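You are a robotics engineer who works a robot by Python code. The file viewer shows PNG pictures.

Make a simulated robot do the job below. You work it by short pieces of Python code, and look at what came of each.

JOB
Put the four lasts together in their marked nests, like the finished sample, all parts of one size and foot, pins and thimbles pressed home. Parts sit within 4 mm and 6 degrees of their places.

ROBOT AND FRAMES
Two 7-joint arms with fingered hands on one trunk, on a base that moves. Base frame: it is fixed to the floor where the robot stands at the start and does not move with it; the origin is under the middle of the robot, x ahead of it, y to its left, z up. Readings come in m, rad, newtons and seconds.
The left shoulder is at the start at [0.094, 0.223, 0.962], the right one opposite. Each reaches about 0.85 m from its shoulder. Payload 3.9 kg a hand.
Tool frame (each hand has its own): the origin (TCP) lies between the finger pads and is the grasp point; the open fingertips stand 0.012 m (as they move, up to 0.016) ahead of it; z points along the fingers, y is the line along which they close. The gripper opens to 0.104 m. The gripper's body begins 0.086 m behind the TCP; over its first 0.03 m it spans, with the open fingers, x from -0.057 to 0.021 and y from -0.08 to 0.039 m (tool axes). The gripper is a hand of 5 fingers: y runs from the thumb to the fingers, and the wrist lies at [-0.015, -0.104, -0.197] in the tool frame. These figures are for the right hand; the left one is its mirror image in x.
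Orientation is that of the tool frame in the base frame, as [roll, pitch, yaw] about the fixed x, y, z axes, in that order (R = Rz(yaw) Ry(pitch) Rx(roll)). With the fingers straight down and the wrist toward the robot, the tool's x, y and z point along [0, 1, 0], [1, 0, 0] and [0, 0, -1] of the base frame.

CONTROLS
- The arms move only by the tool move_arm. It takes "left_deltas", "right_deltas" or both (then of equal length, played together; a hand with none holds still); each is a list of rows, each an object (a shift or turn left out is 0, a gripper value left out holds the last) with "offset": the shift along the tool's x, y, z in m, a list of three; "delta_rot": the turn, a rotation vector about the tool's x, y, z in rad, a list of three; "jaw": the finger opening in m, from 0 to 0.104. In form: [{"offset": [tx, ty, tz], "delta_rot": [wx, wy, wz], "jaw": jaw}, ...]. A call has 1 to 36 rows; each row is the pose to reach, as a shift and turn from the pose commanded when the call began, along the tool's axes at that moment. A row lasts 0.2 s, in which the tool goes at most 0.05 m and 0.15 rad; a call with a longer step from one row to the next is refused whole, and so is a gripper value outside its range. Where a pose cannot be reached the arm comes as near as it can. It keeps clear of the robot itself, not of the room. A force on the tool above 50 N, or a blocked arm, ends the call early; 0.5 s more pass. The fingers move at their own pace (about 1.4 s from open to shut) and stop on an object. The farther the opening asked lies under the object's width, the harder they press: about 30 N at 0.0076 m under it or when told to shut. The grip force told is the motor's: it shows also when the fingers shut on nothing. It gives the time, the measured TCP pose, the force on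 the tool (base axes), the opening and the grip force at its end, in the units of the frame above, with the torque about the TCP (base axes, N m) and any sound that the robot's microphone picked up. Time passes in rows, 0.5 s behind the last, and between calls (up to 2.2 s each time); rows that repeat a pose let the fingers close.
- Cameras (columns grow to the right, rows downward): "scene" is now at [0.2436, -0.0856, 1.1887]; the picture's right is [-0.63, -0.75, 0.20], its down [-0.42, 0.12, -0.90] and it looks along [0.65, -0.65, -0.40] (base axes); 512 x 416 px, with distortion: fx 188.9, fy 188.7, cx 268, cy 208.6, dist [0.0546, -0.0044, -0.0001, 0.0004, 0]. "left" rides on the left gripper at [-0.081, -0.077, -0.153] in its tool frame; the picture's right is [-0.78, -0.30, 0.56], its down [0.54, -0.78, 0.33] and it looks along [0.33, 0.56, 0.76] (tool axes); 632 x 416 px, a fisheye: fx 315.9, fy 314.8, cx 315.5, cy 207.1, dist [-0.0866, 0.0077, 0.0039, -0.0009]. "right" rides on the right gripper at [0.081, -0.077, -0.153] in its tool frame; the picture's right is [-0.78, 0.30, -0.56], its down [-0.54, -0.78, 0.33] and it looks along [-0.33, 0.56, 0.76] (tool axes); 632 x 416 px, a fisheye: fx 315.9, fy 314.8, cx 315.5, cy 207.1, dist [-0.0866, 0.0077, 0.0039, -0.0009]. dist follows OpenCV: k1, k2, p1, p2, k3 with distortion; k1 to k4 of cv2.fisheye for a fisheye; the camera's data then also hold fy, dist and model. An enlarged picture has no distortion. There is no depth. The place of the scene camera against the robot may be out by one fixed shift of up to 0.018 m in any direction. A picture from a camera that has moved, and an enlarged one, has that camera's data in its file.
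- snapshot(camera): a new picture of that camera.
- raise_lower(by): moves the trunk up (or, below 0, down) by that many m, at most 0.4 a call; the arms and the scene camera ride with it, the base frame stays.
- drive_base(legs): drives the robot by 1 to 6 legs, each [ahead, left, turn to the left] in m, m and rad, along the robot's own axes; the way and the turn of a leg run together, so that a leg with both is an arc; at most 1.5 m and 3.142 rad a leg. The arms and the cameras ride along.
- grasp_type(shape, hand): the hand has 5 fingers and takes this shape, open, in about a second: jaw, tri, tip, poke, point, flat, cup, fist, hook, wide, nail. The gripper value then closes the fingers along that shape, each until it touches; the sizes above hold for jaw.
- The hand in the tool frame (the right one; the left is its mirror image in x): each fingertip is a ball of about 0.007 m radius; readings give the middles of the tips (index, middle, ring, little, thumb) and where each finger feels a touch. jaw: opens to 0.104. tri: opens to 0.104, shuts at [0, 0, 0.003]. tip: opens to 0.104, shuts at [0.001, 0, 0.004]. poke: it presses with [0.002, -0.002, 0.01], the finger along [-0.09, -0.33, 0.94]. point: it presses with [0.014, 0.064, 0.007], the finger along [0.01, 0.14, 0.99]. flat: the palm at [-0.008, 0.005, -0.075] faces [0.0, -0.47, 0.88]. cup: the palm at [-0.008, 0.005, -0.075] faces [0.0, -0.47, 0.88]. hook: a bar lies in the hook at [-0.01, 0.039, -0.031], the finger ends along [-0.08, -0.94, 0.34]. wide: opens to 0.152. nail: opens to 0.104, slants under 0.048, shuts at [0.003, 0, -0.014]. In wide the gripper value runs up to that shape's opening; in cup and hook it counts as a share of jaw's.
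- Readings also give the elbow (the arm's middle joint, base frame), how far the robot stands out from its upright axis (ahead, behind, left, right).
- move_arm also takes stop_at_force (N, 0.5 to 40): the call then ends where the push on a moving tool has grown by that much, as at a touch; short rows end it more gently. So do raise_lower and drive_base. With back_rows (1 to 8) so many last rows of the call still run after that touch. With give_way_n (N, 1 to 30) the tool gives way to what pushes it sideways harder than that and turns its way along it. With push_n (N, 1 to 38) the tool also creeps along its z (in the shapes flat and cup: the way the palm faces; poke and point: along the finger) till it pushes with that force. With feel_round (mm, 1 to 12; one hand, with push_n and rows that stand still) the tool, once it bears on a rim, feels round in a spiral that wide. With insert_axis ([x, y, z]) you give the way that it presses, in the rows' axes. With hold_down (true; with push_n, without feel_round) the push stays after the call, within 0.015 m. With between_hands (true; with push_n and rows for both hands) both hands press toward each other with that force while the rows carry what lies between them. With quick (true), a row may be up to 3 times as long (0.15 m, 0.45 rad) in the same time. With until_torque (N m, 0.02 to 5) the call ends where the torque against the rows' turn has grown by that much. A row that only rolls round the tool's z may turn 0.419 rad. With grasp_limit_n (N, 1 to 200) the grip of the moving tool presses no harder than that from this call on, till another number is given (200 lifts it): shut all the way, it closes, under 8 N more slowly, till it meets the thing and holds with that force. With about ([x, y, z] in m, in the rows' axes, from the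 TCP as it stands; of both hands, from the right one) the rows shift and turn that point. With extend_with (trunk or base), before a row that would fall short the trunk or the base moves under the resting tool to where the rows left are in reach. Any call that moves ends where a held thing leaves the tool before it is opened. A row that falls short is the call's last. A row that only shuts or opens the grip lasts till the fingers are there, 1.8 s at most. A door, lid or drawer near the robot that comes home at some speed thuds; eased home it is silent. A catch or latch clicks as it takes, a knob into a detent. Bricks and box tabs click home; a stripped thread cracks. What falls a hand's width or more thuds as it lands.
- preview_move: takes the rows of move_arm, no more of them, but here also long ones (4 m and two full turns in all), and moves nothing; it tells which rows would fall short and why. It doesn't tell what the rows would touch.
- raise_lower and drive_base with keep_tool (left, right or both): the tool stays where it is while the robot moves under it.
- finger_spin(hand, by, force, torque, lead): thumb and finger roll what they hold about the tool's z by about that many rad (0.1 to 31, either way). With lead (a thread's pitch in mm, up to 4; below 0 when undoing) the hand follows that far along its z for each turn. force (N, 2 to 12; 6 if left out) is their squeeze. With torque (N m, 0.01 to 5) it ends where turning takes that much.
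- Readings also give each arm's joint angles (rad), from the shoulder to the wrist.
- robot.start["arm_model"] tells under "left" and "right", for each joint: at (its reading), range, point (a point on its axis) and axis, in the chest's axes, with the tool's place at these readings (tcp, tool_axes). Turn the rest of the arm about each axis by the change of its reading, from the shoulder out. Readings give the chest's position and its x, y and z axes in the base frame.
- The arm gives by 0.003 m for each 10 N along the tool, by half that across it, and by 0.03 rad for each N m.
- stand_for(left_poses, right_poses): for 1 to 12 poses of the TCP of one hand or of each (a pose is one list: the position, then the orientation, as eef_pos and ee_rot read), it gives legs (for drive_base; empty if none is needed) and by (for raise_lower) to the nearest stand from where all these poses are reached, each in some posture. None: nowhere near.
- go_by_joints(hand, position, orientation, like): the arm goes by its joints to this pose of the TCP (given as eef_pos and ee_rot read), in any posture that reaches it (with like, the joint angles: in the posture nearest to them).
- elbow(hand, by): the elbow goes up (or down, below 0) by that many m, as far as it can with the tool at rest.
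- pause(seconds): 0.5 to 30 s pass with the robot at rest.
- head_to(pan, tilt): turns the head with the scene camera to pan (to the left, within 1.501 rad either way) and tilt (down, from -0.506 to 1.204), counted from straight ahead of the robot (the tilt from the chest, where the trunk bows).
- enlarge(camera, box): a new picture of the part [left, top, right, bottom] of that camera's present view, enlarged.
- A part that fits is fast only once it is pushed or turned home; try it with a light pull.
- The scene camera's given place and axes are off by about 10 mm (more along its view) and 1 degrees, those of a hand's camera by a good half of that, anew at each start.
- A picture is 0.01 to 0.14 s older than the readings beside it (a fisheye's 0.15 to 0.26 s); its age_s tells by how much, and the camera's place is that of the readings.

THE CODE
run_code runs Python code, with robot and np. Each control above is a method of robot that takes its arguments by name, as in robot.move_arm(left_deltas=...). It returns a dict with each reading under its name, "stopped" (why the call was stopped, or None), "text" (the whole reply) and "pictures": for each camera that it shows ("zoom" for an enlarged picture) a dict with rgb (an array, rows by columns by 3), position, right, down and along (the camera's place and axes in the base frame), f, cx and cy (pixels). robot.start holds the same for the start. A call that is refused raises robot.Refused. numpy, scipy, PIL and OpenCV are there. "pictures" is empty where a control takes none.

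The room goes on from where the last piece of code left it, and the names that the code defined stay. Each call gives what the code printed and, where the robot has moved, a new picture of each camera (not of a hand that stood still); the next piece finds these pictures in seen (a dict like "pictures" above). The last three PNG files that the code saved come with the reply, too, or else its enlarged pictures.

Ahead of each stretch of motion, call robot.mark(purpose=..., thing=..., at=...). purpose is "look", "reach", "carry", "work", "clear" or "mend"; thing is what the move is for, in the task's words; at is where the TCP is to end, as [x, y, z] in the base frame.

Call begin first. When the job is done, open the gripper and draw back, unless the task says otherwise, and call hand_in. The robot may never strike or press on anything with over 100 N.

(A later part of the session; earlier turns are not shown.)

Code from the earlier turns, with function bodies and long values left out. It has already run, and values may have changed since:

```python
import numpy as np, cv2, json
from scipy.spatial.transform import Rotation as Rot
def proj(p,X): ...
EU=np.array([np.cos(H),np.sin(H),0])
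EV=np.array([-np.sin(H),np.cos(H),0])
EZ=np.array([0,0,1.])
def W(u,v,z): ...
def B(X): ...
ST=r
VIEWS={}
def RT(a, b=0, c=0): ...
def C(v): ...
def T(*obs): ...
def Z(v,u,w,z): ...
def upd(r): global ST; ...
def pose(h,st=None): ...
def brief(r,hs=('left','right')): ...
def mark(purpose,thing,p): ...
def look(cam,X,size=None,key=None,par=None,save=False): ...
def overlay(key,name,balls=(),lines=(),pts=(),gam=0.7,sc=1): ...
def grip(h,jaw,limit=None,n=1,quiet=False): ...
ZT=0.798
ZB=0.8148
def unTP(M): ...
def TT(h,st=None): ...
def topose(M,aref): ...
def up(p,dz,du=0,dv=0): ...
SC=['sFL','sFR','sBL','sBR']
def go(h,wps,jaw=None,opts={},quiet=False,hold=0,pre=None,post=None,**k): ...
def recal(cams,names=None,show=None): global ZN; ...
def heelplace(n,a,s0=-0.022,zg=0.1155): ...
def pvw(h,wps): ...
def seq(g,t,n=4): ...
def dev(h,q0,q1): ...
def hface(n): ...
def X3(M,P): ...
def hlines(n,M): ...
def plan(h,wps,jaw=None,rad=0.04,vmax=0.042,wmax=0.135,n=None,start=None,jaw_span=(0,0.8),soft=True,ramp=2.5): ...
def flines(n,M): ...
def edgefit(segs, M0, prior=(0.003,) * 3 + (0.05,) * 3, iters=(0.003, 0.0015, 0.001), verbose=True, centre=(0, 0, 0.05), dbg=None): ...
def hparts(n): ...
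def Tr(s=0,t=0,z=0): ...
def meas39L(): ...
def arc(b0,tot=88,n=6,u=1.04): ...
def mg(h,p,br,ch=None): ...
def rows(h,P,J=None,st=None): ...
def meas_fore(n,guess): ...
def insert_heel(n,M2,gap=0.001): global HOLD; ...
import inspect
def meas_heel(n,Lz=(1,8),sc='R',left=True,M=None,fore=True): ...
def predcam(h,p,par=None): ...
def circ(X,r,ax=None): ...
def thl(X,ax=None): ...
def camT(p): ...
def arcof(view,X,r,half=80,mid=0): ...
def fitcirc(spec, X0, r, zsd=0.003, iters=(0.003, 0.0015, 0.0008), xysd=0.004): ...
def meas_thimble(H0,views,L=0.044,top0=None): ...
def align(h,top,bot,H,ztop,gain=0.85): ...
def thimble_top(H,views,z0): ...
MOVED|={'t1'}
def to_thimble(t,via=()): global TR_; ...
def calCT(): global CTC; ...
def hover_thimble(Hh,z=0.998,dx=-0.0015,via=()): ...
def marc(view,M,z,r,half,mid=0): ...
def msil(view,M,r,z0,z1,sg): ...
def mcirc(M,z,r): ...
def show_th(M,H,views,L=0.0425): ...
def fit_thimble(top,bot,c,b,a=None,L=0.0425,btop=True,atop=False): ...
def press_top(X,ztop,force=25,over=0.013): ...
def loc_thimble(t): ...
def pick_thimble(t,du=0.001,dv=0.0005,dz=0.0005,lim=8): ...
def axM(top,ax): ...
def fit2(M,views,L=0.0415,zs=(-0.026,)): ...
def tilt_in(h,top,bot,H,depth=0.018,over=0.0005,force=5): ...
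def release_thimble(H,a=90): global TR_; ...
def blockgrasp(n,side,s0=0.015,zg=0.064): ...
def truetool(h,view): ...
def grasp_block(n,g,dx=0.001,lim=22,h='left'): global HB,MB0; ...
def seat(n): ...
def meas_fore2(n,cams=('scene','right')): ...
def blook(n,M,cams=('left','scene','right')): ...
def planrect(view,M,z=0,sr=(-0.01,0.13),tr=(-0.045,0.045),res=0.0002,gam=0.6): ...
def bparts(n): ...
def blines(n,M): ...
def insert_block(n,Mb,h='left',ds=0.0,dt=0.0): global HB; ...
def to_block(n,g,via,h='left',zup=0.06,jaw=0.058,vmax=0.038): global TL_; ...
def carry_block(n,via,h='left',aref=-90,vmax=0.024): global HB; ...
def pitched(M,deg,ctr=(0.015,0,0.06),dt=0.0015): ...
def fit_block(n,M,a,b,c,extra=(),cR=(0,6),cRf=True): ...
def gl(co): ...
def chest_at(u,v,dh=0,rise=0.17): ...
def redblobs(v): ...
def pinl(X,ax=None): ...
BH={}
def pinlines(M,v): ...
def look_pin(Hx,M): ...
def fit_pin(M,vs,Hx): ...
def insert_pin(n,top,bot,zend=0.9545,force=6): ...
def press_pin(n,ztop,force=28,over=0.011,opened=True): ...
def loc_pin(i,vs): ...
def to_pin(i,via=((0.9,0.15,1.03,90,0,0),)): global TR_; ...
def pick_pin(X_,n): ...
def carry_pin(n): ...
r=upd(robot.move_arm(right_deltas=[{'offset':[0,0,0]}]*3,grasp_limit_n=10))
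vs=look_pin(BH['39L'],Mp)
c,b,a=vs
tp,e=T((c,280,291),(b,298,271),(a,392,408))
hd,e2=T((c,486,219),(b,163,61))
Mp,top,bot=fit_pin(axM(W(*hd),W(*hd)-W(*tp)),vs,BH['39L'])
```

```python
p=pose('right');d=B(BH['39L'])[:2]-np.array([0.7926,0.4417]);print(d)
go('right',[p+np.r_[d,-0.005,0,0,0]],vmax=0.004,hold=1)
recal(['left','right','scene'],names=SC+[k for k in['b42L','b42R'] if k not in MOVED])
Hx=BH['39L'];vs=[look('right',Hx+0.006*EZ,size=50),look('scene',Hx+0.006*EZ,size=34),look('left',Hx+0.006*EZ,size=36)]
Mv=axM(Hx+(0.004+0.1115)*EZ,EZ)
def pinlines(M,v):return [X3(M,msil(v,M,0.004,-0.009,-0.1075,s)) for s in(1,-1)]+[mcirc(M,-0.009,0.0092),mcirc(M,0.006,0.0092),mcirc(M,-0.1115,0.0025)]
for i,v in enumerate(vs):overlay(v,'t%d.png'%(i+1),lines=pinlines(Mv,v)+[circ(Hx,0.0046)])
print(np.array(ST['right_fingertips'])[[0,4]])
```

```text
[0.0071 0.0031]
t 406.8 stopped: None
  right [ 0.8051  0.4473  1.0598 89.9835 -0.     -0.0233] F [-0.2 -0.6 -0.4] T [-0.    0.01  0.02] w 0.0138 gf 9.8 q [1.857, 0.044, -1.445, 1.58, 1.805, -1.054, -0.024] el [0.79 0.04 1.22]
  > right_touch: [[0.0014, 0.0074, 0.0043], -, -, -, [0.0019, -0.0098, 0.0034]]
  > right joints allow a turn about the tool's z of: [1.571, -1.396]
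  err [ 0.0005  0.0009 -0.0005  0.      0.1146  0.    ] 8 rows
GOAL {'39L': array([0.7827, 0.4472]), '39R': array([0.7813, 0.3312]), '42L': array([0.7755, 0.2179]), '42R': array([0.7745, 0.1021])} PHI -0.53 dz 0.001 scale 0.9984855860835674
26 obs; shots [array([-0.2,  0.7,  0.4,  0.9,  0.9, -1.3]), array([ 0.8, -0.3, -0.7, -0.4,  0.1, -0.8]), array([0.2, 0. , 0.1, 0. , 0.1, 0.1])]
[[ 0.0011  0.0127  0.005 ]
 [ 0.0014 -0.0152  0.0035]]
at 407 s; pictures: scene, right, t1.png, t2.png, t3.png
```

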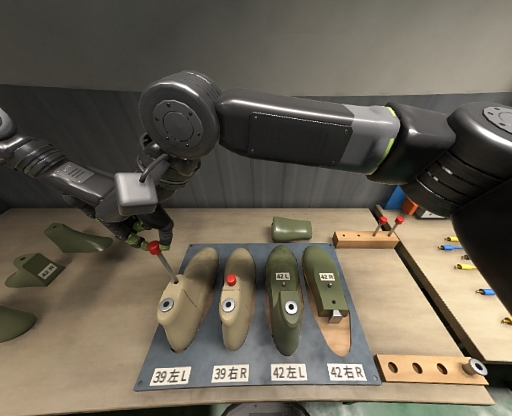

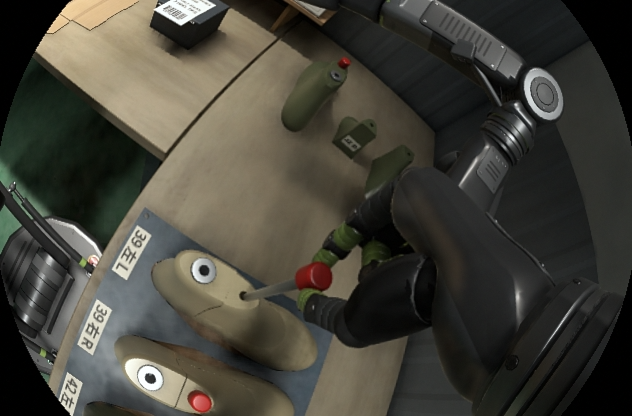

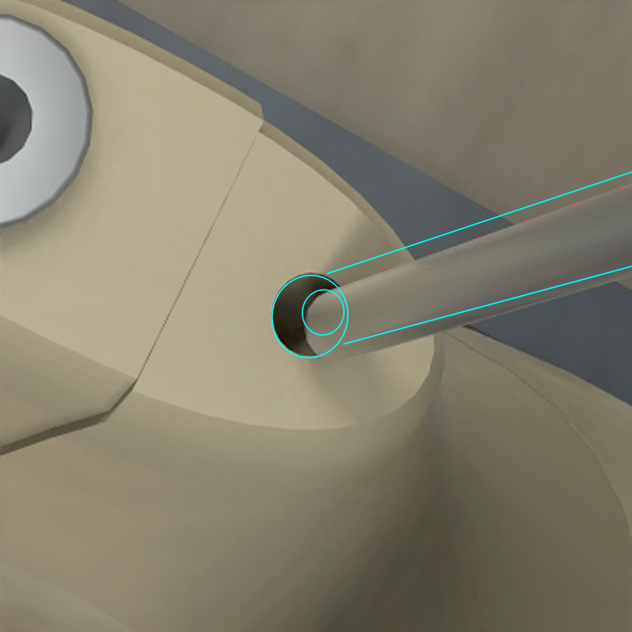

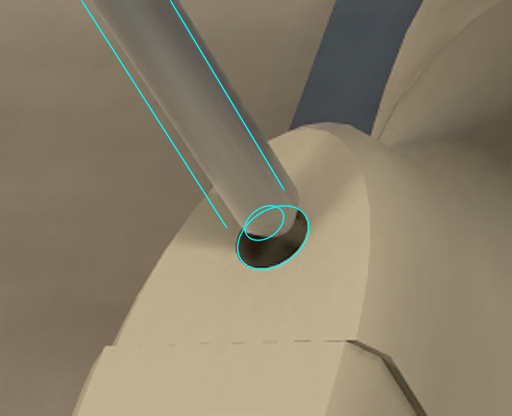

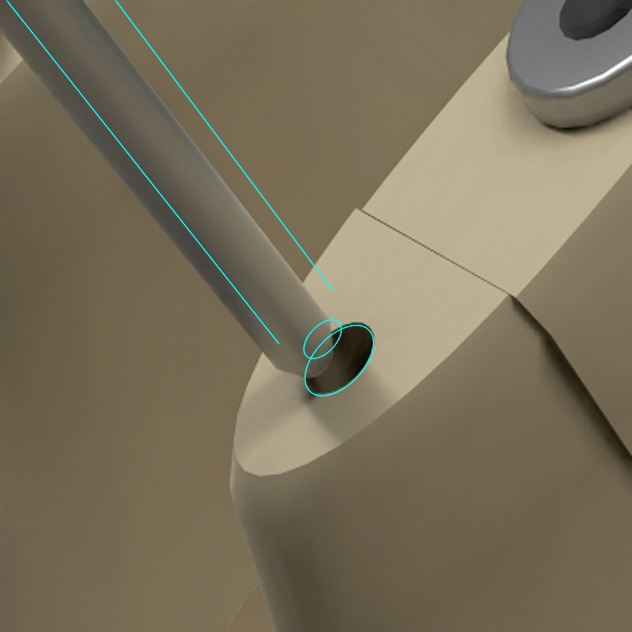

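```python
Mv=axM(Hx+0.0021*EU-0.0004*EV+(0.003+0.1115)*EZ,EZ)
segs=sum([[(v,msil(v,Mv,0.004,-0.075,-0.106,s)) for s in(1,-1)] for v in vs],[])
Mv=edgefit(segs,Mv,prior=(0.002,0.002,0.00005,0.02,0.02,1e-4),iters=(0.001,0.0006),centre=(0,0,-0.1))
top,bot=Mv[:3,3],X3(Mv,[0,0,-0.11])[0];print(B(top-Hx),B(bot-Hx))
def insert_pin(n,top,bot,zend=0.9545,force=6,gain=0.6):
    p=pose('right');t0=align('right',top,bot,BH[n],top[2]-0.0005,gain=gain);D=top[2]-0.0005-zend;print(t0-p)
    zs=[0,0.0005,0.002,0.005,0.008,0.011,0.015];zs+=list(np.linspace(0.015,D,int(np.ceil((D-0.015)/0.0049))+1)[1:])
    mark('work','pin into last '+n,up(t0,-D))
    r=upd(robot.move_arm(right_deltas=rows('right',[(p+t0)/2]+[up(t0,-z) for z in zs]),stop_at_force=force));brief(r,('right',));zc=top[2]+pose('right')[2]-p[2];print('head centre z about',zc)
    X=X3(TT('right'),[0,0,0.02])[0]
    for i,v in enumerate([look('right',X,size=130),look('scene',X,size=60),look('left',BH[n]+0.03*EZ,size=80)]):
        if v:overlay(v,'t%d.png'%(i+1))
    return zc
if np.linalg.norm(B(bot-Hx)[:2]-[0.0021,-0.0004])<0.001:zc=insert_pin('39L',top,bot)
```

```text
fit [ 0.8019  0.4461  1.0578 46.9974 -0.454   0.6552] sd [0.0003 0.0001 0.     0.0085 0.0202 0.0001]
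   res [('v1212', 20, 0.24), ('v1212', 20, 0.28), ('v1213', 20, -0.21), ('v1213', 20, -0.22), ('v1214', 20, -0.08), ('v1214', 20, 0.07)]
[0.0023 0.0013 0.1145] [ 0.002  -0.0002  0.0045]
[-0.0022 -0.0007 -0.0005 -0.0003 -0.0687 -0.4733]
t 410.7 stopped: stopped in row 17 (right hand): the force on the tool changed by as much as was asked; the commanded pose now lies on the row's line, as far along as the tool got
  right [ 0.8042  0.4479  1.0106 89.9835 -0.1719 -0.435 ] F [ 0.5  0.5 -4.5] T [ 0.04 -0.01 -0.01] w 0.0133 gf 10.5 q [1.782, 0.059, -1.517, 1.639, 1.716, -0.969, 0.002] el [0.8  0.04 1.19]
  > right_touch: [[0.0011, 0.0072, 0.0041], -, -, -, [0.0009, -0.009, 0.0026]]
  > right joints allow a turn about the tool's z of: [1.745, -1.396]
  > stopped in row 17 (right hand): the force on the tool changed by as much as was asked; the commanded pose now lies on the row's line, as far along as the tool got
head centre z about 1.008577868459959
at 411 s; pictures: scene, right, t1.png, t2.png, t3.png
```

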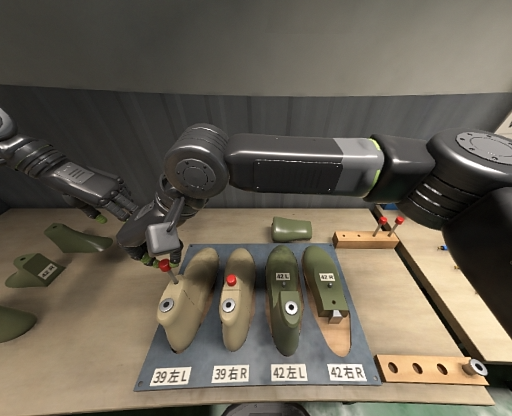

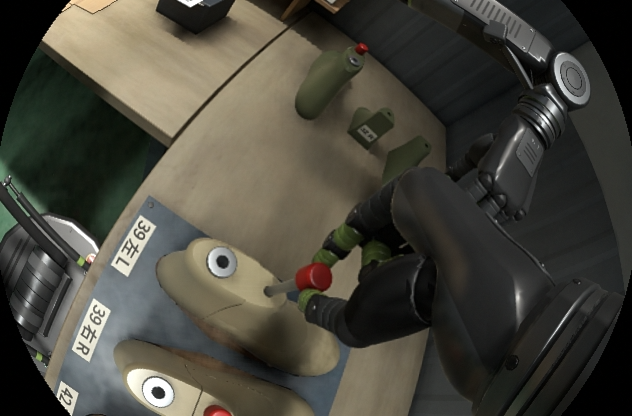

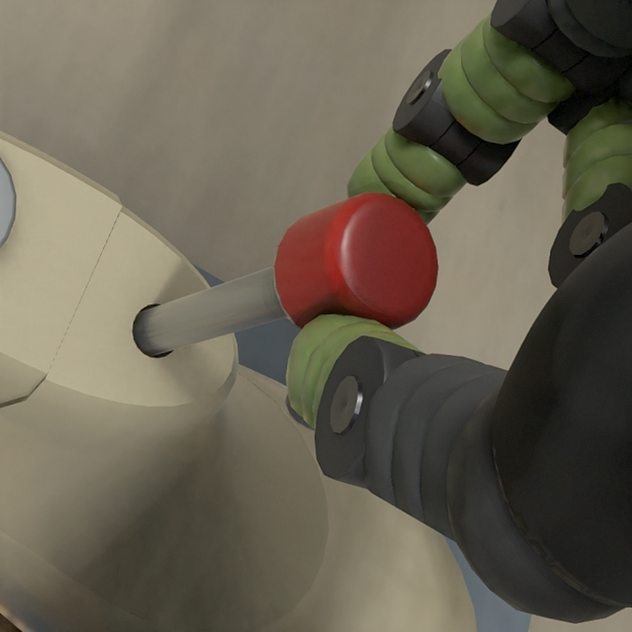

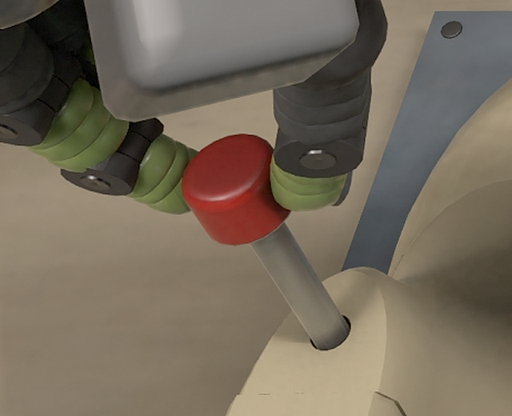

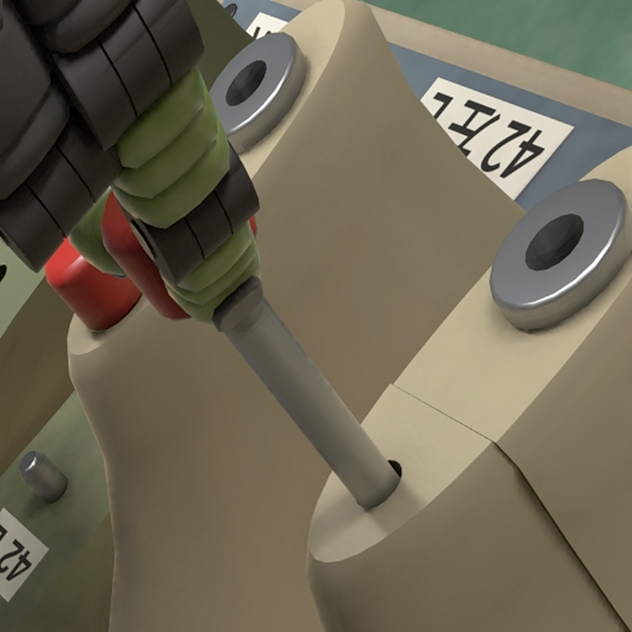

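```python
src=inspect.getsource(press_pin).replace("Hb[0]+0.001-tt[0]","Hb[0]-0.001-tt[0]").replace("over=0.011","over=0.012");exec(src)
recal(['right'],names=SC+['b42L','b42R'])
r=press_pin('39L',zc+0.009,opened=False,force=24)
```

```text
GOAL {'39L': array([0.7827, 0.4472]), '39R': array([0.7813, 0.3312]), '42L': array([0.7755, 0.2179]), '42R': array([0.7745, 0.1021])} PHI -0.53 dz 0.001 scale 0.9985000202791638
11 obs; shots [array([ 0.1, -0.4, -0.1, -0.6,  0.8, -0. ])]
None [[ 0.0016  0.0044  0.0033]
 [ 0.0004 -0.0073  0.0033]]
t 419.5 stopped: None
  right [ 0.7993  0.4471  0.9705 89.8116 -0.2865 -0.9507] F [ 0.  -1.1 16.7] T [ 0.06  0.01 -0.04] w 0.0 gf 7.7 q [1.705, 0.066, -1.574, 1.672, 1.62, -0.901, 0.028] el [0.8  0.03 1.17]
  > right_touch: [[0.0016, 0.0028, 0.0089], -, -, -, -]
  > right joints allow a turn about the tool's z of: [2.094, -1.396]
  > heard: snap
went 0.0655 of 0.06017786845995865
at 419 s; pictures: scene, right, t1.png, t2.png, t3.png
```

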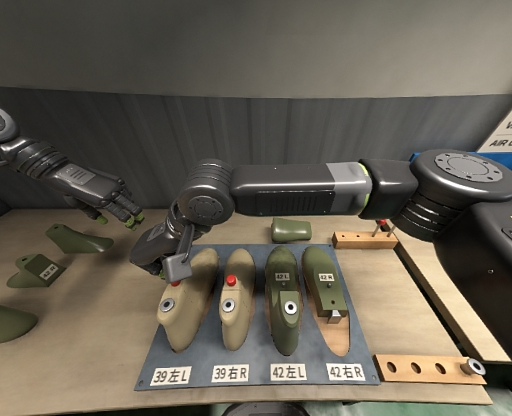

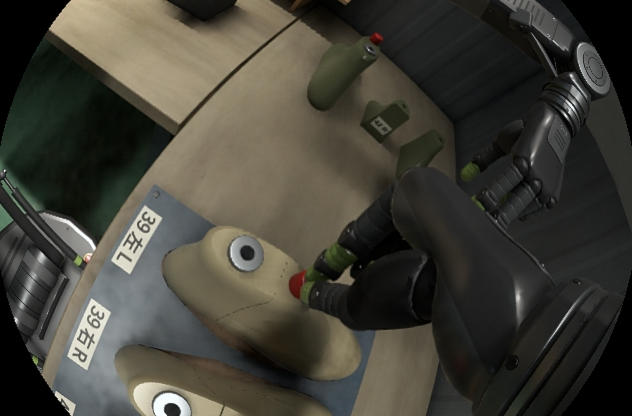

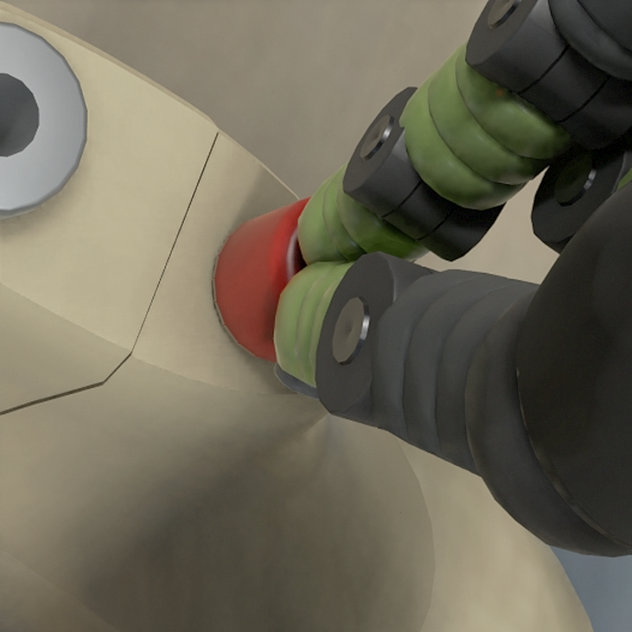

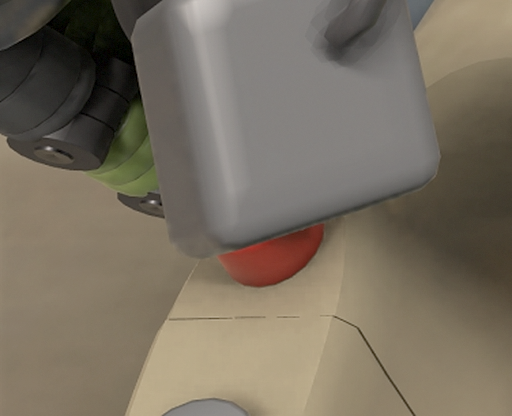

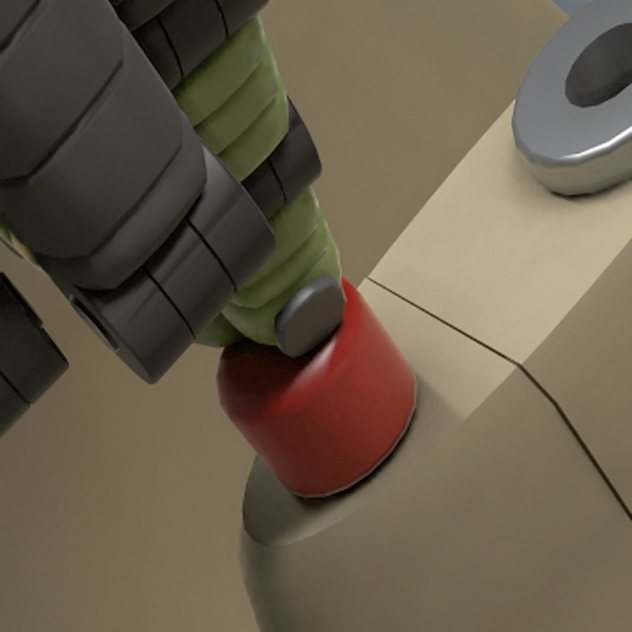

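```python
Xh=W(1.04,0.17,0.83);cand=[]
for k,v in VIEWS.items():
    if 'state' in v and v['state'].get('clock',0)>200:
        try:uv=proj(C(k),np.array([W(1.04,0.11,0.83),W(1.04,0.24,0.83)]))
        except Exception:continue
        Hh_,Ww_=v['rgb'].shape[:2]
        if (uv>0).all() and (uv[:,0]<Ww_).all() and (uv[:,1]<Hh_).all() and (Xh-v['position'])@v['along']>0:cand.append((k,v['cam'],v['state']['clock']))
print(cand)
b=look('scene',Xh,size=60,key='a90');overlay(b,'t1.png',sc=1.5)
p=pose('right');hov=np.array((1.04,0.105,0.925,-2,40,0))
pvw('right',[up(p,0.06),(0.92,0.27,1.035,50,12,0),up(hov,0.04),hov,(1.04,0.132,0.826,-2,40,0)]+arc(40)[1:])
```

```text
[]
every row is in reach
at 419 s; pictures: scene, t1.png
```

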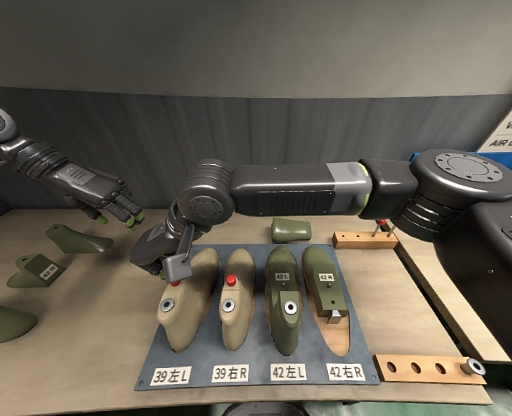

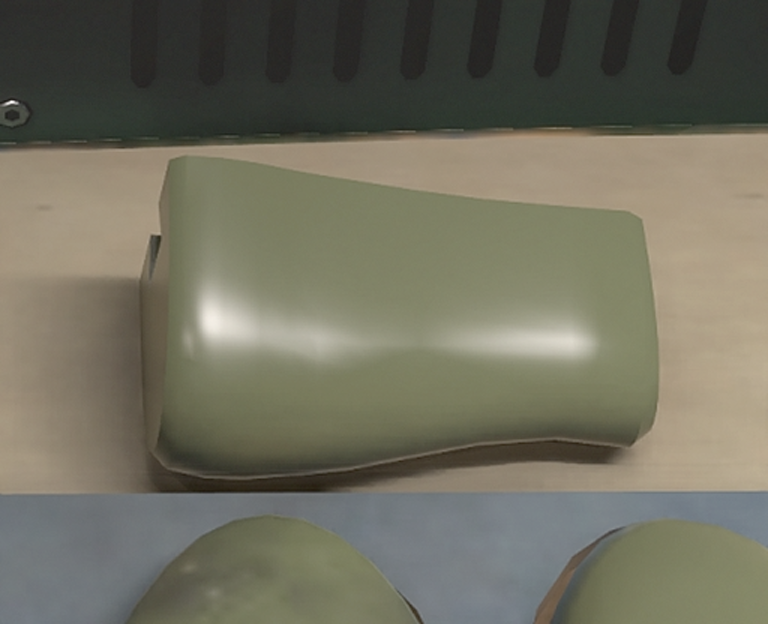

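```python
mark('mend','toppled heel 42R',(1.04,0.132,0.826))
hov=np.array((1.04,0.10,0.935,-2,40,0))
go('right',[up(p,0.065),(0.92,0.27,1.04,50,12,0),up(hov,0.045),hov],jaw=0.085,jaw_span=(0.2,0.9),vmax=0.036,ramp=3)
upd(robot.grasp_type(shape='tri',hand='right'))
recal(['left','right','scene'],names=SC+['b42L','b42R'])
c=look('right',Xh,size=220,key='a91');b=look('scene',Xh,size=60,key='a92');a=look('left',Xh,size=70,key='a93')
for i,v in enumerate((c,b,a)):overlay(v,'t%d.png'%(i+1),sc=1.5)
```

```text
t 424.3 stopped: None
  right [ 1.0419  0.0989  0.9304 -1.8043 39.0757  0.2058] F [-1.   0.1 -0.5] T [-0.02 -0.01  0.02] w 0.0849 gf 0.1 q [1.524, 0.899, -1.62, 1.583, 1.494, -0.534, 0.944] el [ 0.69 -0.21  1.12]
  > right joints allow a turn about the tool's z of: [2.269, -0.175]
  err [ 0.0019 -0.0011 -0.0046  0.1957 -0.9243  0.2058] 20 rows
GOAL {'39L': array([0.7827, 0.4472]), '39R': array([0.7813, 0.3312]), '42L': array([0.7756, 0.2179]), '42R': array([0.7745, 0.1021])} PHI -0.53 dz 0.0012 scale 0.9984983082785286
18 obs; shots [array([-0.8,  0.8, -0.5,  0.1,  1.6, -0.2]), array([-0.4, -0.1, -0.1, -0.3,  0.9, -1.3]), array([ 0.2,  0. ,  0.1, -0.1,  0.1,  0.1])]
at 425 s; pictures: scene, right, t1.png, t2.png, t3.png
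```

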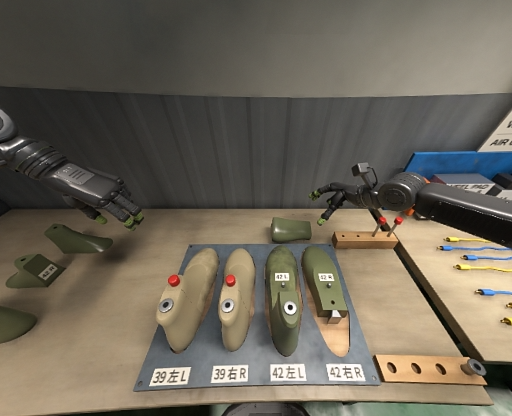

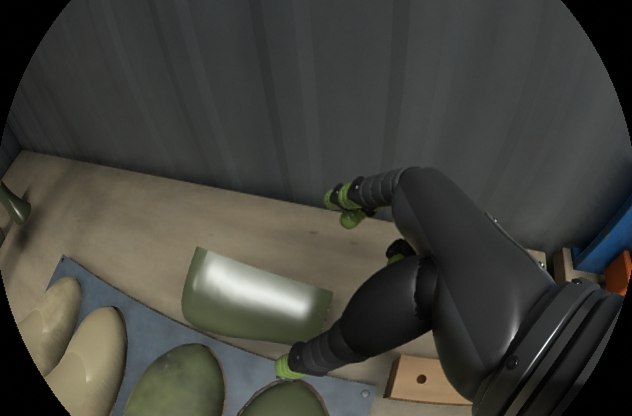

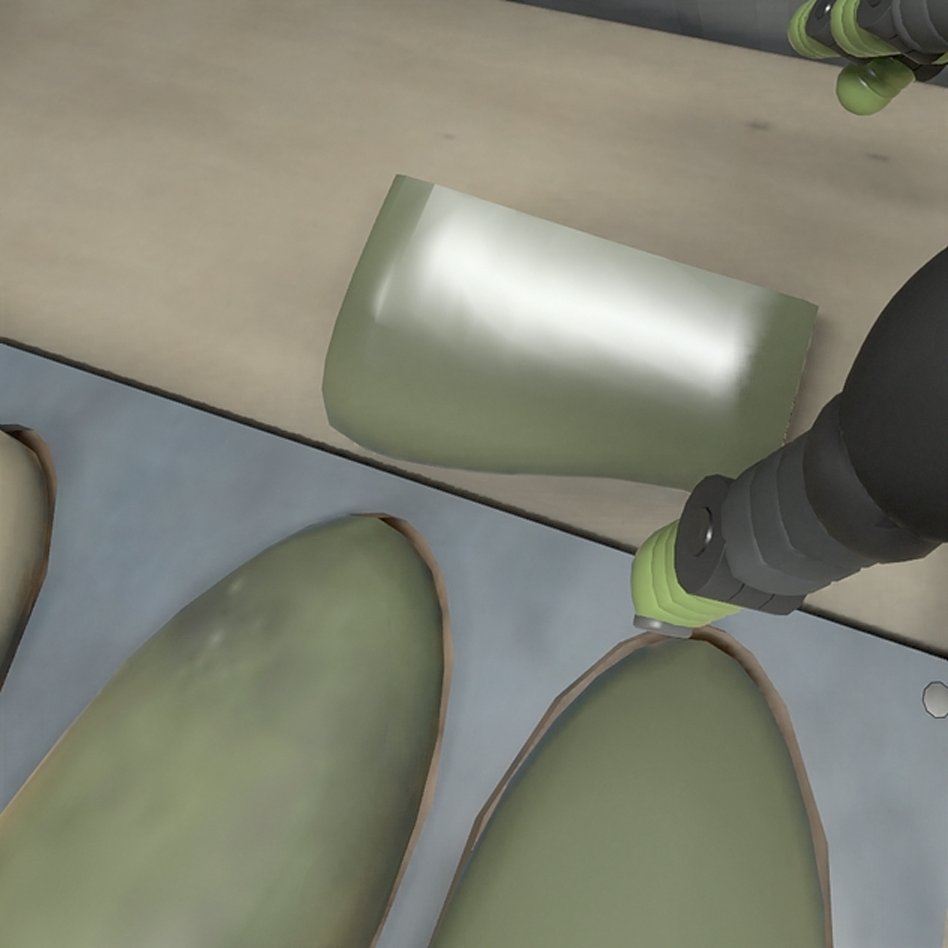

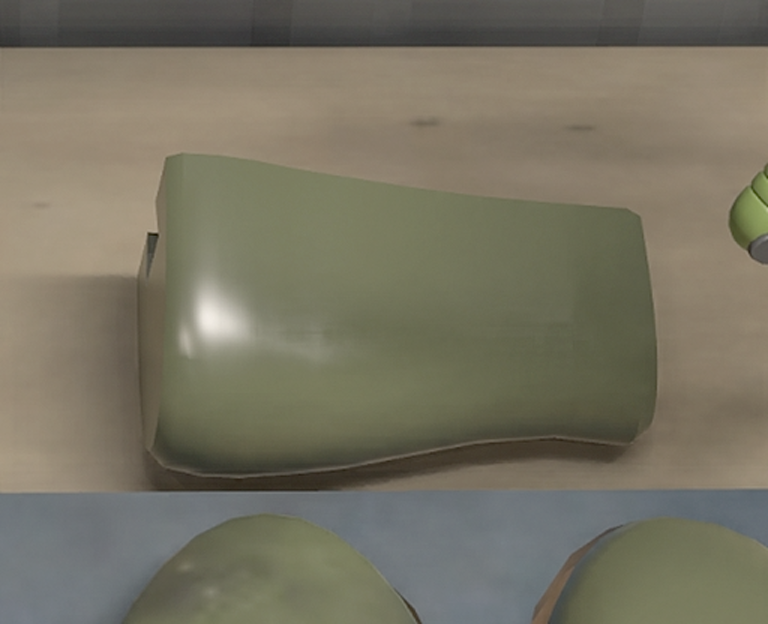

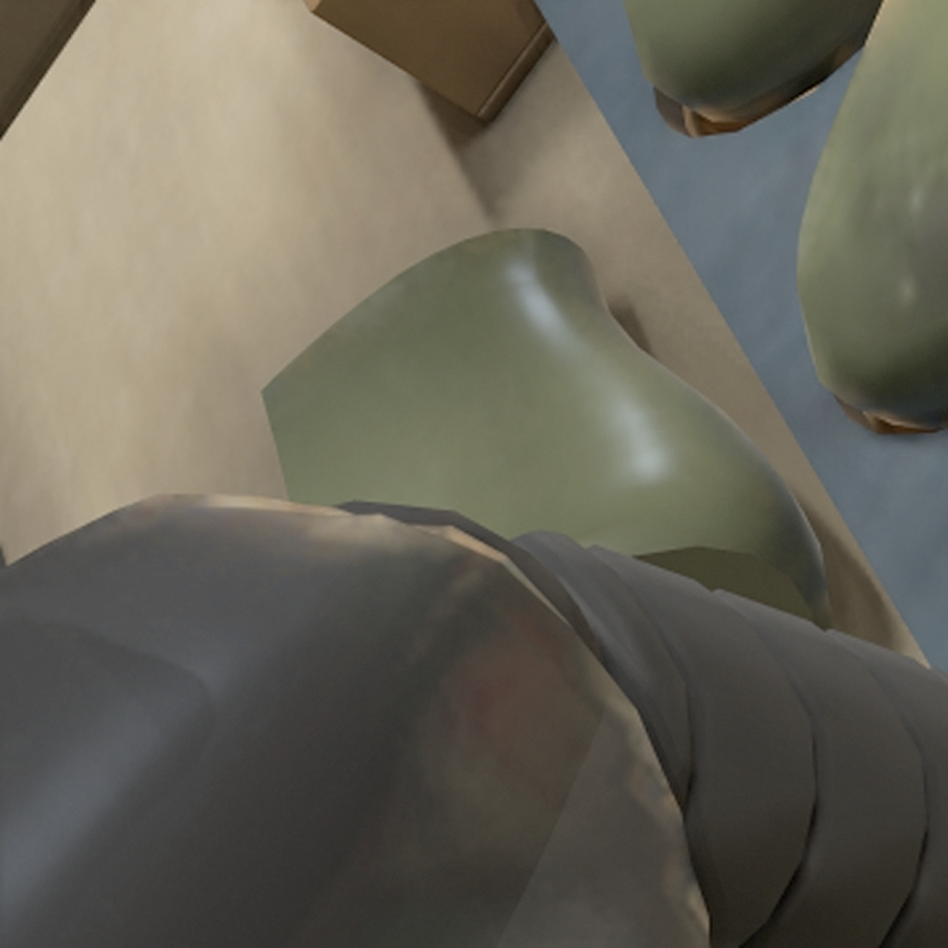

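```python
hp=hparts('42R');Xtop=W(1.04,0.108,0.822);hv=[]
for k,v in VIEWS.items():
    if v['cam']=='right' and 'state' in v and 355<v['state']['clock']<392 and v['rgb'].shape[0]==632:
        uv=proj(C(k),Xtop)[0]
        if 20<uv[0]<612 and 20<uv[1]<612 and (Xtop-v['position'])@v['along']>0:hv.append((k,v['state']['clock'],uv.round(0)))
print(hv)
p1,e1=T(('a91',400/1.5,175/1.5),('a92',166/1.5,156/1.5));p2,e2=T(('a91',818/1.5,305/1.5),('a92',640/1.5,215/1.5));print(p1,e1,p2,e2,np.linalg.norm(p1-p2))
```

```text
[('v1026', 360.1, array([381.,  38.])), ('v1028', 363.5, array([364.,  23.])), ('v1029', 365.5, array([365.,  30.])), ('v1031', 369.6, array([422.,  76.]))]
[1.0661 0.2315 0.8661] [0.3 0.3] [1.067  0.0989 0.8411] [0.2 0.2] 0.13490596263846247
at 425 s; pictures: none, as the robot has not moved
```

```python
def fromP(model,world):
    A_=np.array(model);Bq=np.array(world);R_=Rot.align_vectors(Bq-Bq.mean(0),A_-A_.mean(0))[0].as_matrix();M=np.eye(4);M[:3,:3]=R_;M[:3,3]=Bq.mean(0)-R_@A_.mean(0);return M
hz,e=T(('v1031',413,96),('v1029',341,57));print(hz,e)
hole_c=hface('42R')[2]
for zc in(0.8225,):
    hz2=Z('v1031',413,96,zc);print(hz2)
Mh=fromP([hp['L'][0],hp['L'][-1],hole_c],[W(*p1),W(*p2),W(*hz2)])
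segs=[('a91',hp['L']),('a92',hp['L']),('a93',hp['L'][6:9]),('v1031',hp['hole']),('v1029',hp['hole']),('v1026',hp['hole']),('a92',np.array([[0,0.031,0],[0,0.009,0]]))]
Mh=edgefit(segs,Mh,prior=(0.004,)*3+(0.08,)*3,iters=(0.003,0.0015,0.001),centre=(0,0,0.07))
print('origin',B(Mh[:3,3]),'s',B(Mh[:3,0]),'t',B(Mh[:3,1]),'z',B(Mh[:3,2]));print('R edge',np.array([B(x) for x in X3(Mh,hp['R'])]))
for i,v in enumerate(('a92','a91','v1031')):overlay(v,'t%d.png'%(i+1),lines=hlines('42R',Mh),sc=1.3)
```

```text
[1.0475 0.1119 0.8013] [0.9 0.9]
[1.0395 0.0995 0.8225]
fit [  1.0732   0.2346   0.8371  -2.077   95.7353 -13.8143] sd [0.0004 0.0004 0.0003 0.0078 0.0062 0.0203]
   res [('a91', 90, -0.08), ('a92', 90, -0.03), ('a93', 25, -0.03), ('v1031', 34, 0.08), ('v1029', 30, -0.1), ('v1026', 34, 0.04), ('a92', 14, -0.01)]
origin [1.0732 0.2346 0.8371] s [ 0.9704 -0.0352  0.2388] t [-0.241  -0.0913  0.9662] z [-0.0122 -0.9952 -0.097 ]
R edge [[1.081  0.2376 0.8057]
 [1.0814 0.2338 0.8034]
 [1.0813 0.2238 0.8024]
 [1.0807 0.2137 0.8033]
 [1.0793 0.1914 0.8058]
 [1.078  0.1671 0.8076]
 [1.0771 0.145  0.8079]
 [1.0767 0.127  0.8068]
 [1.0765 0.1071 0.8048]
 [1.0759 0.1029 0.8067]]
at 425 s; pictures: t1.png, t2.png, t3.png
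```

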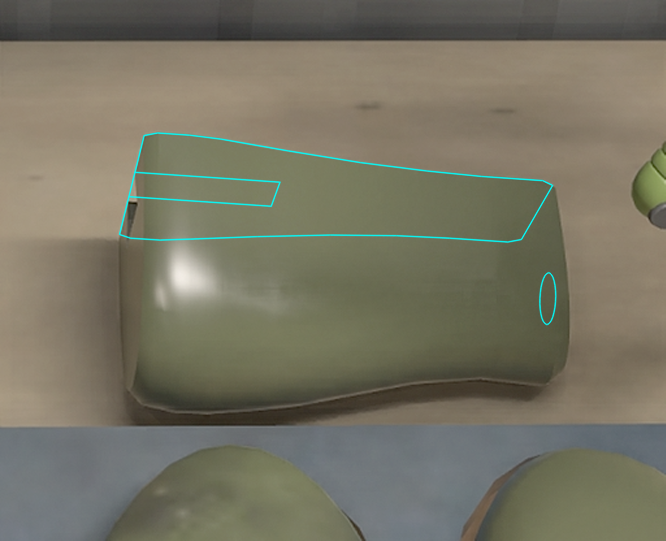

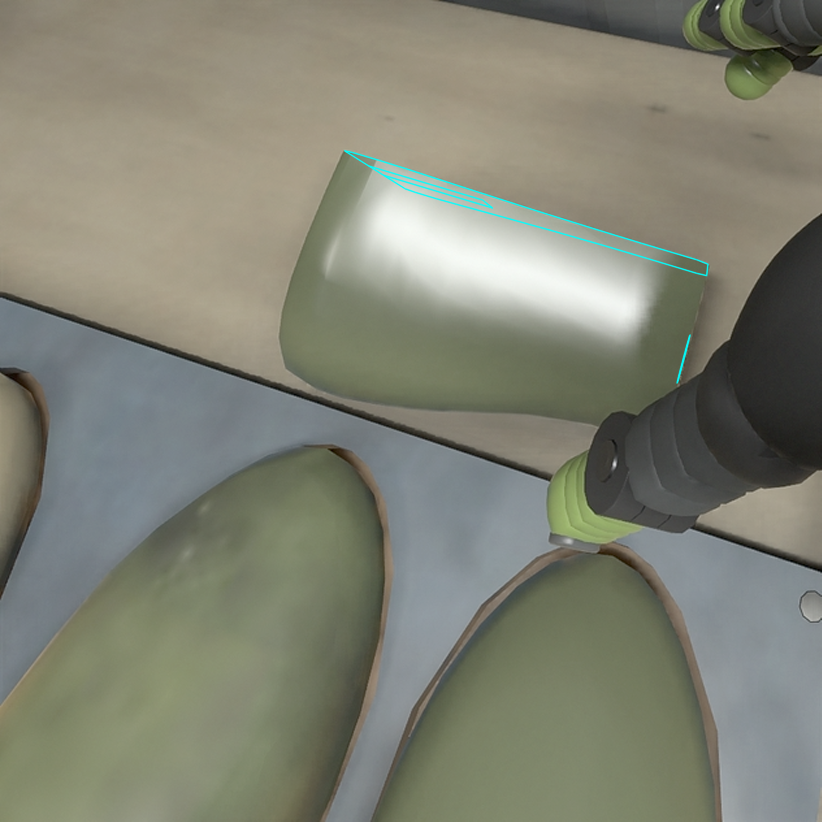

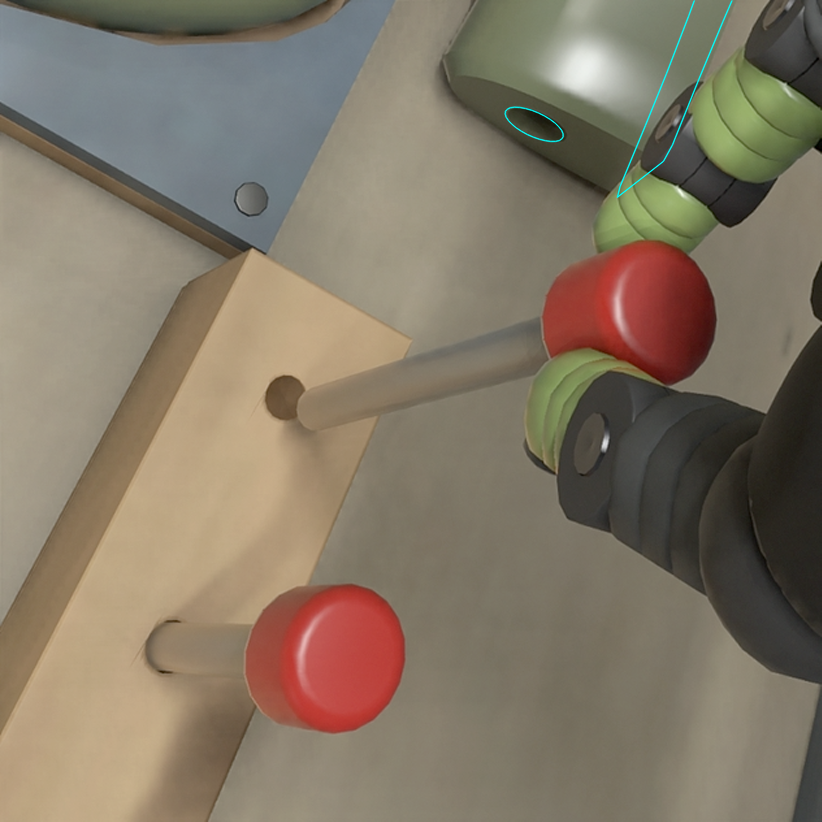

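```python
print('board edge',Z('a91',635/1.5,556/1.5,ZB),Z('a91',300/1.5,445/1.5,ZB))
# back of the waist from the silhouettes
for uv in [(600,478),(640,482),(680,489)]:print('back',Z('a91',uv[0]/1.5,uv[1]/1.5,0.816))
Rg=Rot.from_rotvec(np.radians(7)*Mh[:3,2]).as_matrix()@RT(-2,43,0);print('tool y',B(Rg[:,1]),'z',B(Rg[:,2]))
def toolat(thumb,jaw,R):
    M=np.eye(4);M[:3,:3]=R;M[:3,3]=W(*thumb)-R@np.array([0,-(jaw/2+0.0075),0.0033]);return M
G1=toolat((1.0045,0.130,0.8205),0.078,Rg);G2=toolat((1.012,0.130,0.8145),0.078,Rg);print(topose(G1,0),topose(G2,0))
# heel hull near the sole and the pivot path
ss=np.linspace(0,1,25);hull=[]
for z_,w_,L_ in((0,0.0325,0.070),(0.004,0.0345,0.073),(0.014,0.0345,0.076),(0.024,0.0325,0.076)):
    for sg in(1,-1):hull+=[[-L_*x,(w_ if sg<0 else w_-0.0015)*sg*(1-x**2.4)**0.5,z_] for x in ss]
hull=np.array(hull);print('lowest now',X3(Mh,hull)[:,2].min())
def upright_path(Mh,n=16,lift=0.001):
    R0=Mh[:3,:3];s_=np.r_[np.cross(np.r_[-R0[:2,2],0],EZ)[:2],0];s_/=np.linalg.norm(s_)
    if s_@R0[:,0]<0:s_=-s_
    R1=np.stack([s_,np.cross(EZ,s_),EZ],1);w=Rot.from_matrix(R1@R0.T).as_rotvec();M=Mh.copy();out=[];z0=X3(Mh,hull)[:,2].min()
    for k in range(1,n+1):
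        P_=X3(M,hull);wt=np.exp(-(P_[:,2]-P_[:,2].min())/0.0004);cm=(hull*wt[:,None]).sum(0)/wt.sum();cw=X3(M,cm)[0]
        M=np.eye(4);M[:3,:3]=Rot.from_rotvec(w*k/n).as_matrix()@R0;M[:3,3]=cw-M[:3,:3]@cm
        f=min(1,3*k/n);M[2,3]+=(1-f)*z0+f*(ZT+lift)-X3(M,hull)[:,2].min();out.append(M)
    return out
pth=upright_path(Mh);Hg=np.linalg.inv(G2)@Mh;TP_=[topose(m_@np.linalg.inv(Hg),0) for m_ in pth];print(np.array(TP_[1::2]).round(3),unTP(pth[-1]))
pvw('right',[up(topose(G1,0),0.04),topose(G1,0),topose(G2,0)]+TP_)
```

```text
board edge [0.9921 0.1344 0.816 ] [0.9928 0.2467 0.816 ]
back [1.0086 0.1519 0.816 ]
back [1.0107 0.1399 0.816 ]
back [1.012  0.1277 0.816 ]
tool y [ 0.9915 -0.0466  0.1212] z [ 0.1204  0.6796 -0.7236]
[ 1.0502  0.1256  0.8285  3.8033 42.8043 -9.5123] [ 1.0577  0.1256  0.8225  3.8033 42.8043 -9.5123]
lowest now 0.7966282391904782
[[  1.056   0.133   0.844   0.919  31.015  -6.916]
 [  1.056   0.144   0.865  -1.136  19.148  -5.186]
 [  1.056   0.159   0.883  -2.733   7.238  -3.965]
 [  1.057   0.178   0.898  -4.069  -4.699  -3.081]
 [  1.059   0.199   0.908  -5.269 -16.652  -2.45 ]
 [  1.061   0.222   0.914  -6.429 -28.615  -2.045]
 [  1.064   0.246   0.914  -7.659 -40.583  -1.893]
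 [  1.068   0.269   0.91   -9.144 -52.551  -2.123]] [ 1.0823  0.2689  0.8002 -0.7032  0.      0.    ]
right hand would fall short: row 19 (row 19: joint 2 at its end (1 is at the shoulder); short by 0.012 m and 0.105 rad; the last pose is in reach with the trunk moved by -0.1 m; with extend_with the robot looks for a place from which the rows are in reach)
at 425 s; pictures: scene
```

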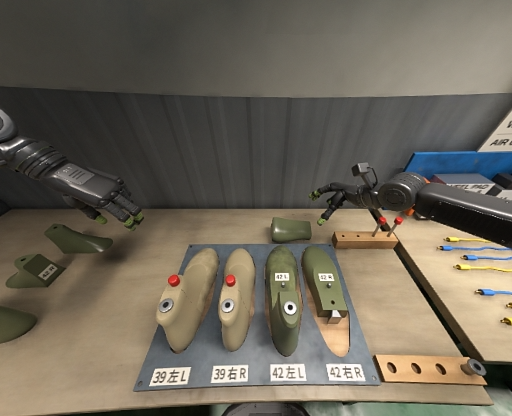

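```python
G1=toolat((1.003,0.129,0.8225),0.078,Rg);G2=toolat((1.011,0.129,0.8145),0.078,Rg)
def upright_tool(Mh,G,n=16,yaw=8,dv=-0.025,lift=0.001):
    pth=upright_path(Mh,n,lift);Hg=np.linalg.inv(G)@Mh;out=[]
    for k,m_ in enumerate(pth):
        f=np.clip(((k+1)/n-0.4)/0.6,0,1);f=f*f*(3-2*f);c_=X3(m_,[-0.03,0,0.03])[0];D=np.eye(4);D[:3,:3]=Rot.from_euler('z',yaw*f,degrees=True).as_matrix();D[:3,3]=c_-D[:3,:3]@c_+dv*f*EV
        out.append(topose(D@m_@np.linalg.inv(Hg),0))
    return out,D@m_
TP_,Mend=upright_tool(Mh,G2);print(TP_[-1],unTP(Mend))
g1,g2=topose(G1,0),topose(G2,0)
TR_=truetool('right','a91');off=pose('right')-topose(TR_,0);print(off)
if pvw('right',[up(g1,0.04),g1,g2]+TP_):
    go('right',[up(g1,0.07,0,-0.005)+off,up(g1,0.028)+off],jaw=0.078,vmax=0.02,hold=1)
    recal(['right','scene'],names=SC+['b42L','b42R'])
    c=look('right',W(1.035,0.14,0.83),size=200);b=look('scene',W(1.03,0.13,0.84),size=60);TR_=truetool('right',c);print(topose(TR_,0),g1)
    tp_=np.array(ST['right_fingertips'])[[0,1,4]];print(tp_)
    overlay(c,'t1.png',lines=hlines('42R',Mh),balls=X3(G1,tp_));overlay(b,'t2.png',lines=hlines('42R',Mh),balls=X3(G1,tp_),sc=1.5)
```

```text
[  1.0666   0.2461   0.9113  -1.1441 -52.5513  -2.1229] [1.0821 0.2481 0.8002 7.2968 0.     0.    ]
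[ 0.0015  0.0017 -0.0005 -0.1494 -0.0132  0.0966]
every row is in reach
t 427.6 stopped: None
  right [ 1.0501  0.1271  0.8588  3.6961 43.201  -9.144 ] F [-0.3 -0.2  0.5] T [0. 0. 0.] w 0.0791 gf 0.3 q [1.312, 0.829, -1.604, 1.531, 1.101, -0.26, 1.199] el [ 0.69 -0.19  1.06]
  > right joints allow a turn about the tool's z of: [2.443, 0.0]
  err [-0.0001  0.0008  0.0008  0.0421  0.4099  0.2717] 9 rows
GOAL {'39L': array([0.7827, 0.4472]), '39R': array([0.7813, 0.3313]), '42L': array([0.7756, 0.2179]), '42R': array([0.7745, 0.1021])} PHI -0.53 dz 0.0012 scale 0.9984924708899924
8 obs; shots [array([-0.2, -0.4, -0. , -0.6,  0.4, -1.3]), array([ 0.1,  0. ,  0.2, -0.1,  0. ,  0.2])]
[ 1.0486  0.1247  0.8581  3.5009 43.0366 -9.0576] [ 1.0487  0.1246  0.8305  3.8033 42.8043 -9.5123]
[[ 0.0092  0.0465  0.0041]
 [-0.0086  0.0464  0.0039]
 [ 0.0002 -0.0475  0.0028]]
at 428 s; pictures: scene, right, t1.png, t2.png
```

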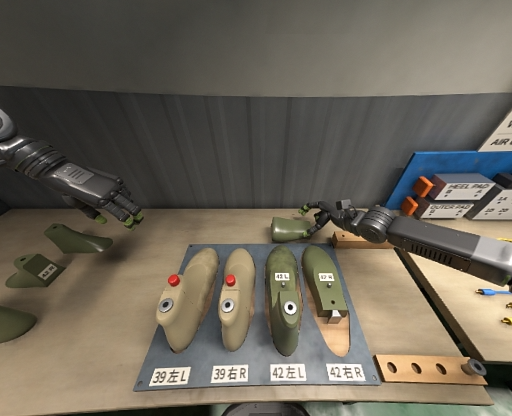

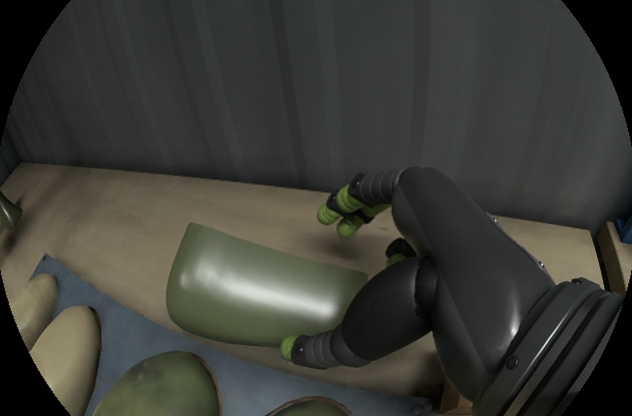

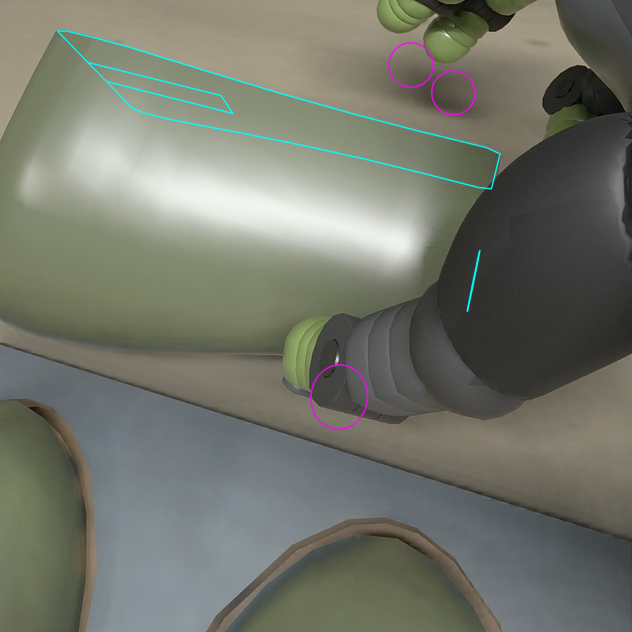

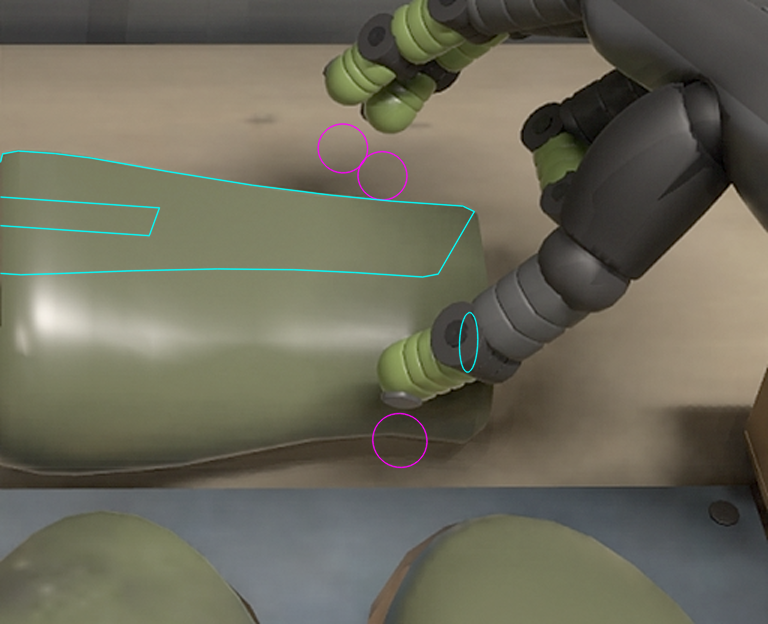

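```python
off=pose('right')-topose(TR_,0);off[3:]=pose('right')[3:]-g1[3:]
r=go('right',[g1+off,g2+off],vmax=0.005,soft=False,rad=0.003,opts={'stop_at_force':8})
if not r['stopped']:
    r=grip('right',0.0,limit=24)
c=look('right',W(1.04,0.165,0.83),size=260);b=look('scene',W(1.04,0.16,0.83),size=66)
overlay(c,'t1.png',lines=hlines('42R',Mh));overlay(b,'t2.png',lines=hlines('42R',Mh),sc=1.5)
```

```text
t 430.2 stopped: None
  right [ 1.0589  0.1275  0.824   3.6961 43.1437 -9.2586] F [-0.4  0.1 -0.7] T [0.01 0.02 0.01] w 0.0786 gf 0.1 q [1.283, 0.775, -1.658, 1.424, 1.154, -0.169, 1.136] el [ 0.7  -0.18  1.05]
  > right_touch: [-, -, -, -, [0.0013, -0.0395, 0.0057]]
  > right joints allow a turn about the tool's z of: [2.269, 0.0]
  err [ 0.0007  0.0005  0.0007  0.     -0.0573 -0.1146] 10 rows
t 431.8 stopped: None
  right [ 1.059   0.1275  0.8241  3.6961 43.201  -9.3159] F [1.1 0.6 0.4] T [-0.    0.01 -0.02] w 0.0634 gf 8.6 q [1.279, 0.775, -1.655, 1.424, 1.15, -0.171, 1.138] el [ 0.7  -0.18  1.05]
  > left_mean force: [0.08, 0.03, -0.13]
  > right_mean force: [-0.07, 0.07, 0.25]
  > right_touch: [[0.0073, 0.0238, 0.0037], -, -, -, [0.002, -0.0411, 0.0054]]
  > right joints allow a turn about the tool's z of: [2.269, 0.0]
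  tips [[0.0095, 0.03, 0.0043], [-0.0084, 0.0336, 0.0042], [-0.025, -0.0071, -0.0547], [-0.0355, -0.0087, -0.0618], [0.0003, -0.0484, 0.0028]]
at 432 s; pictures: scene, right, t1.png, t2.png
```

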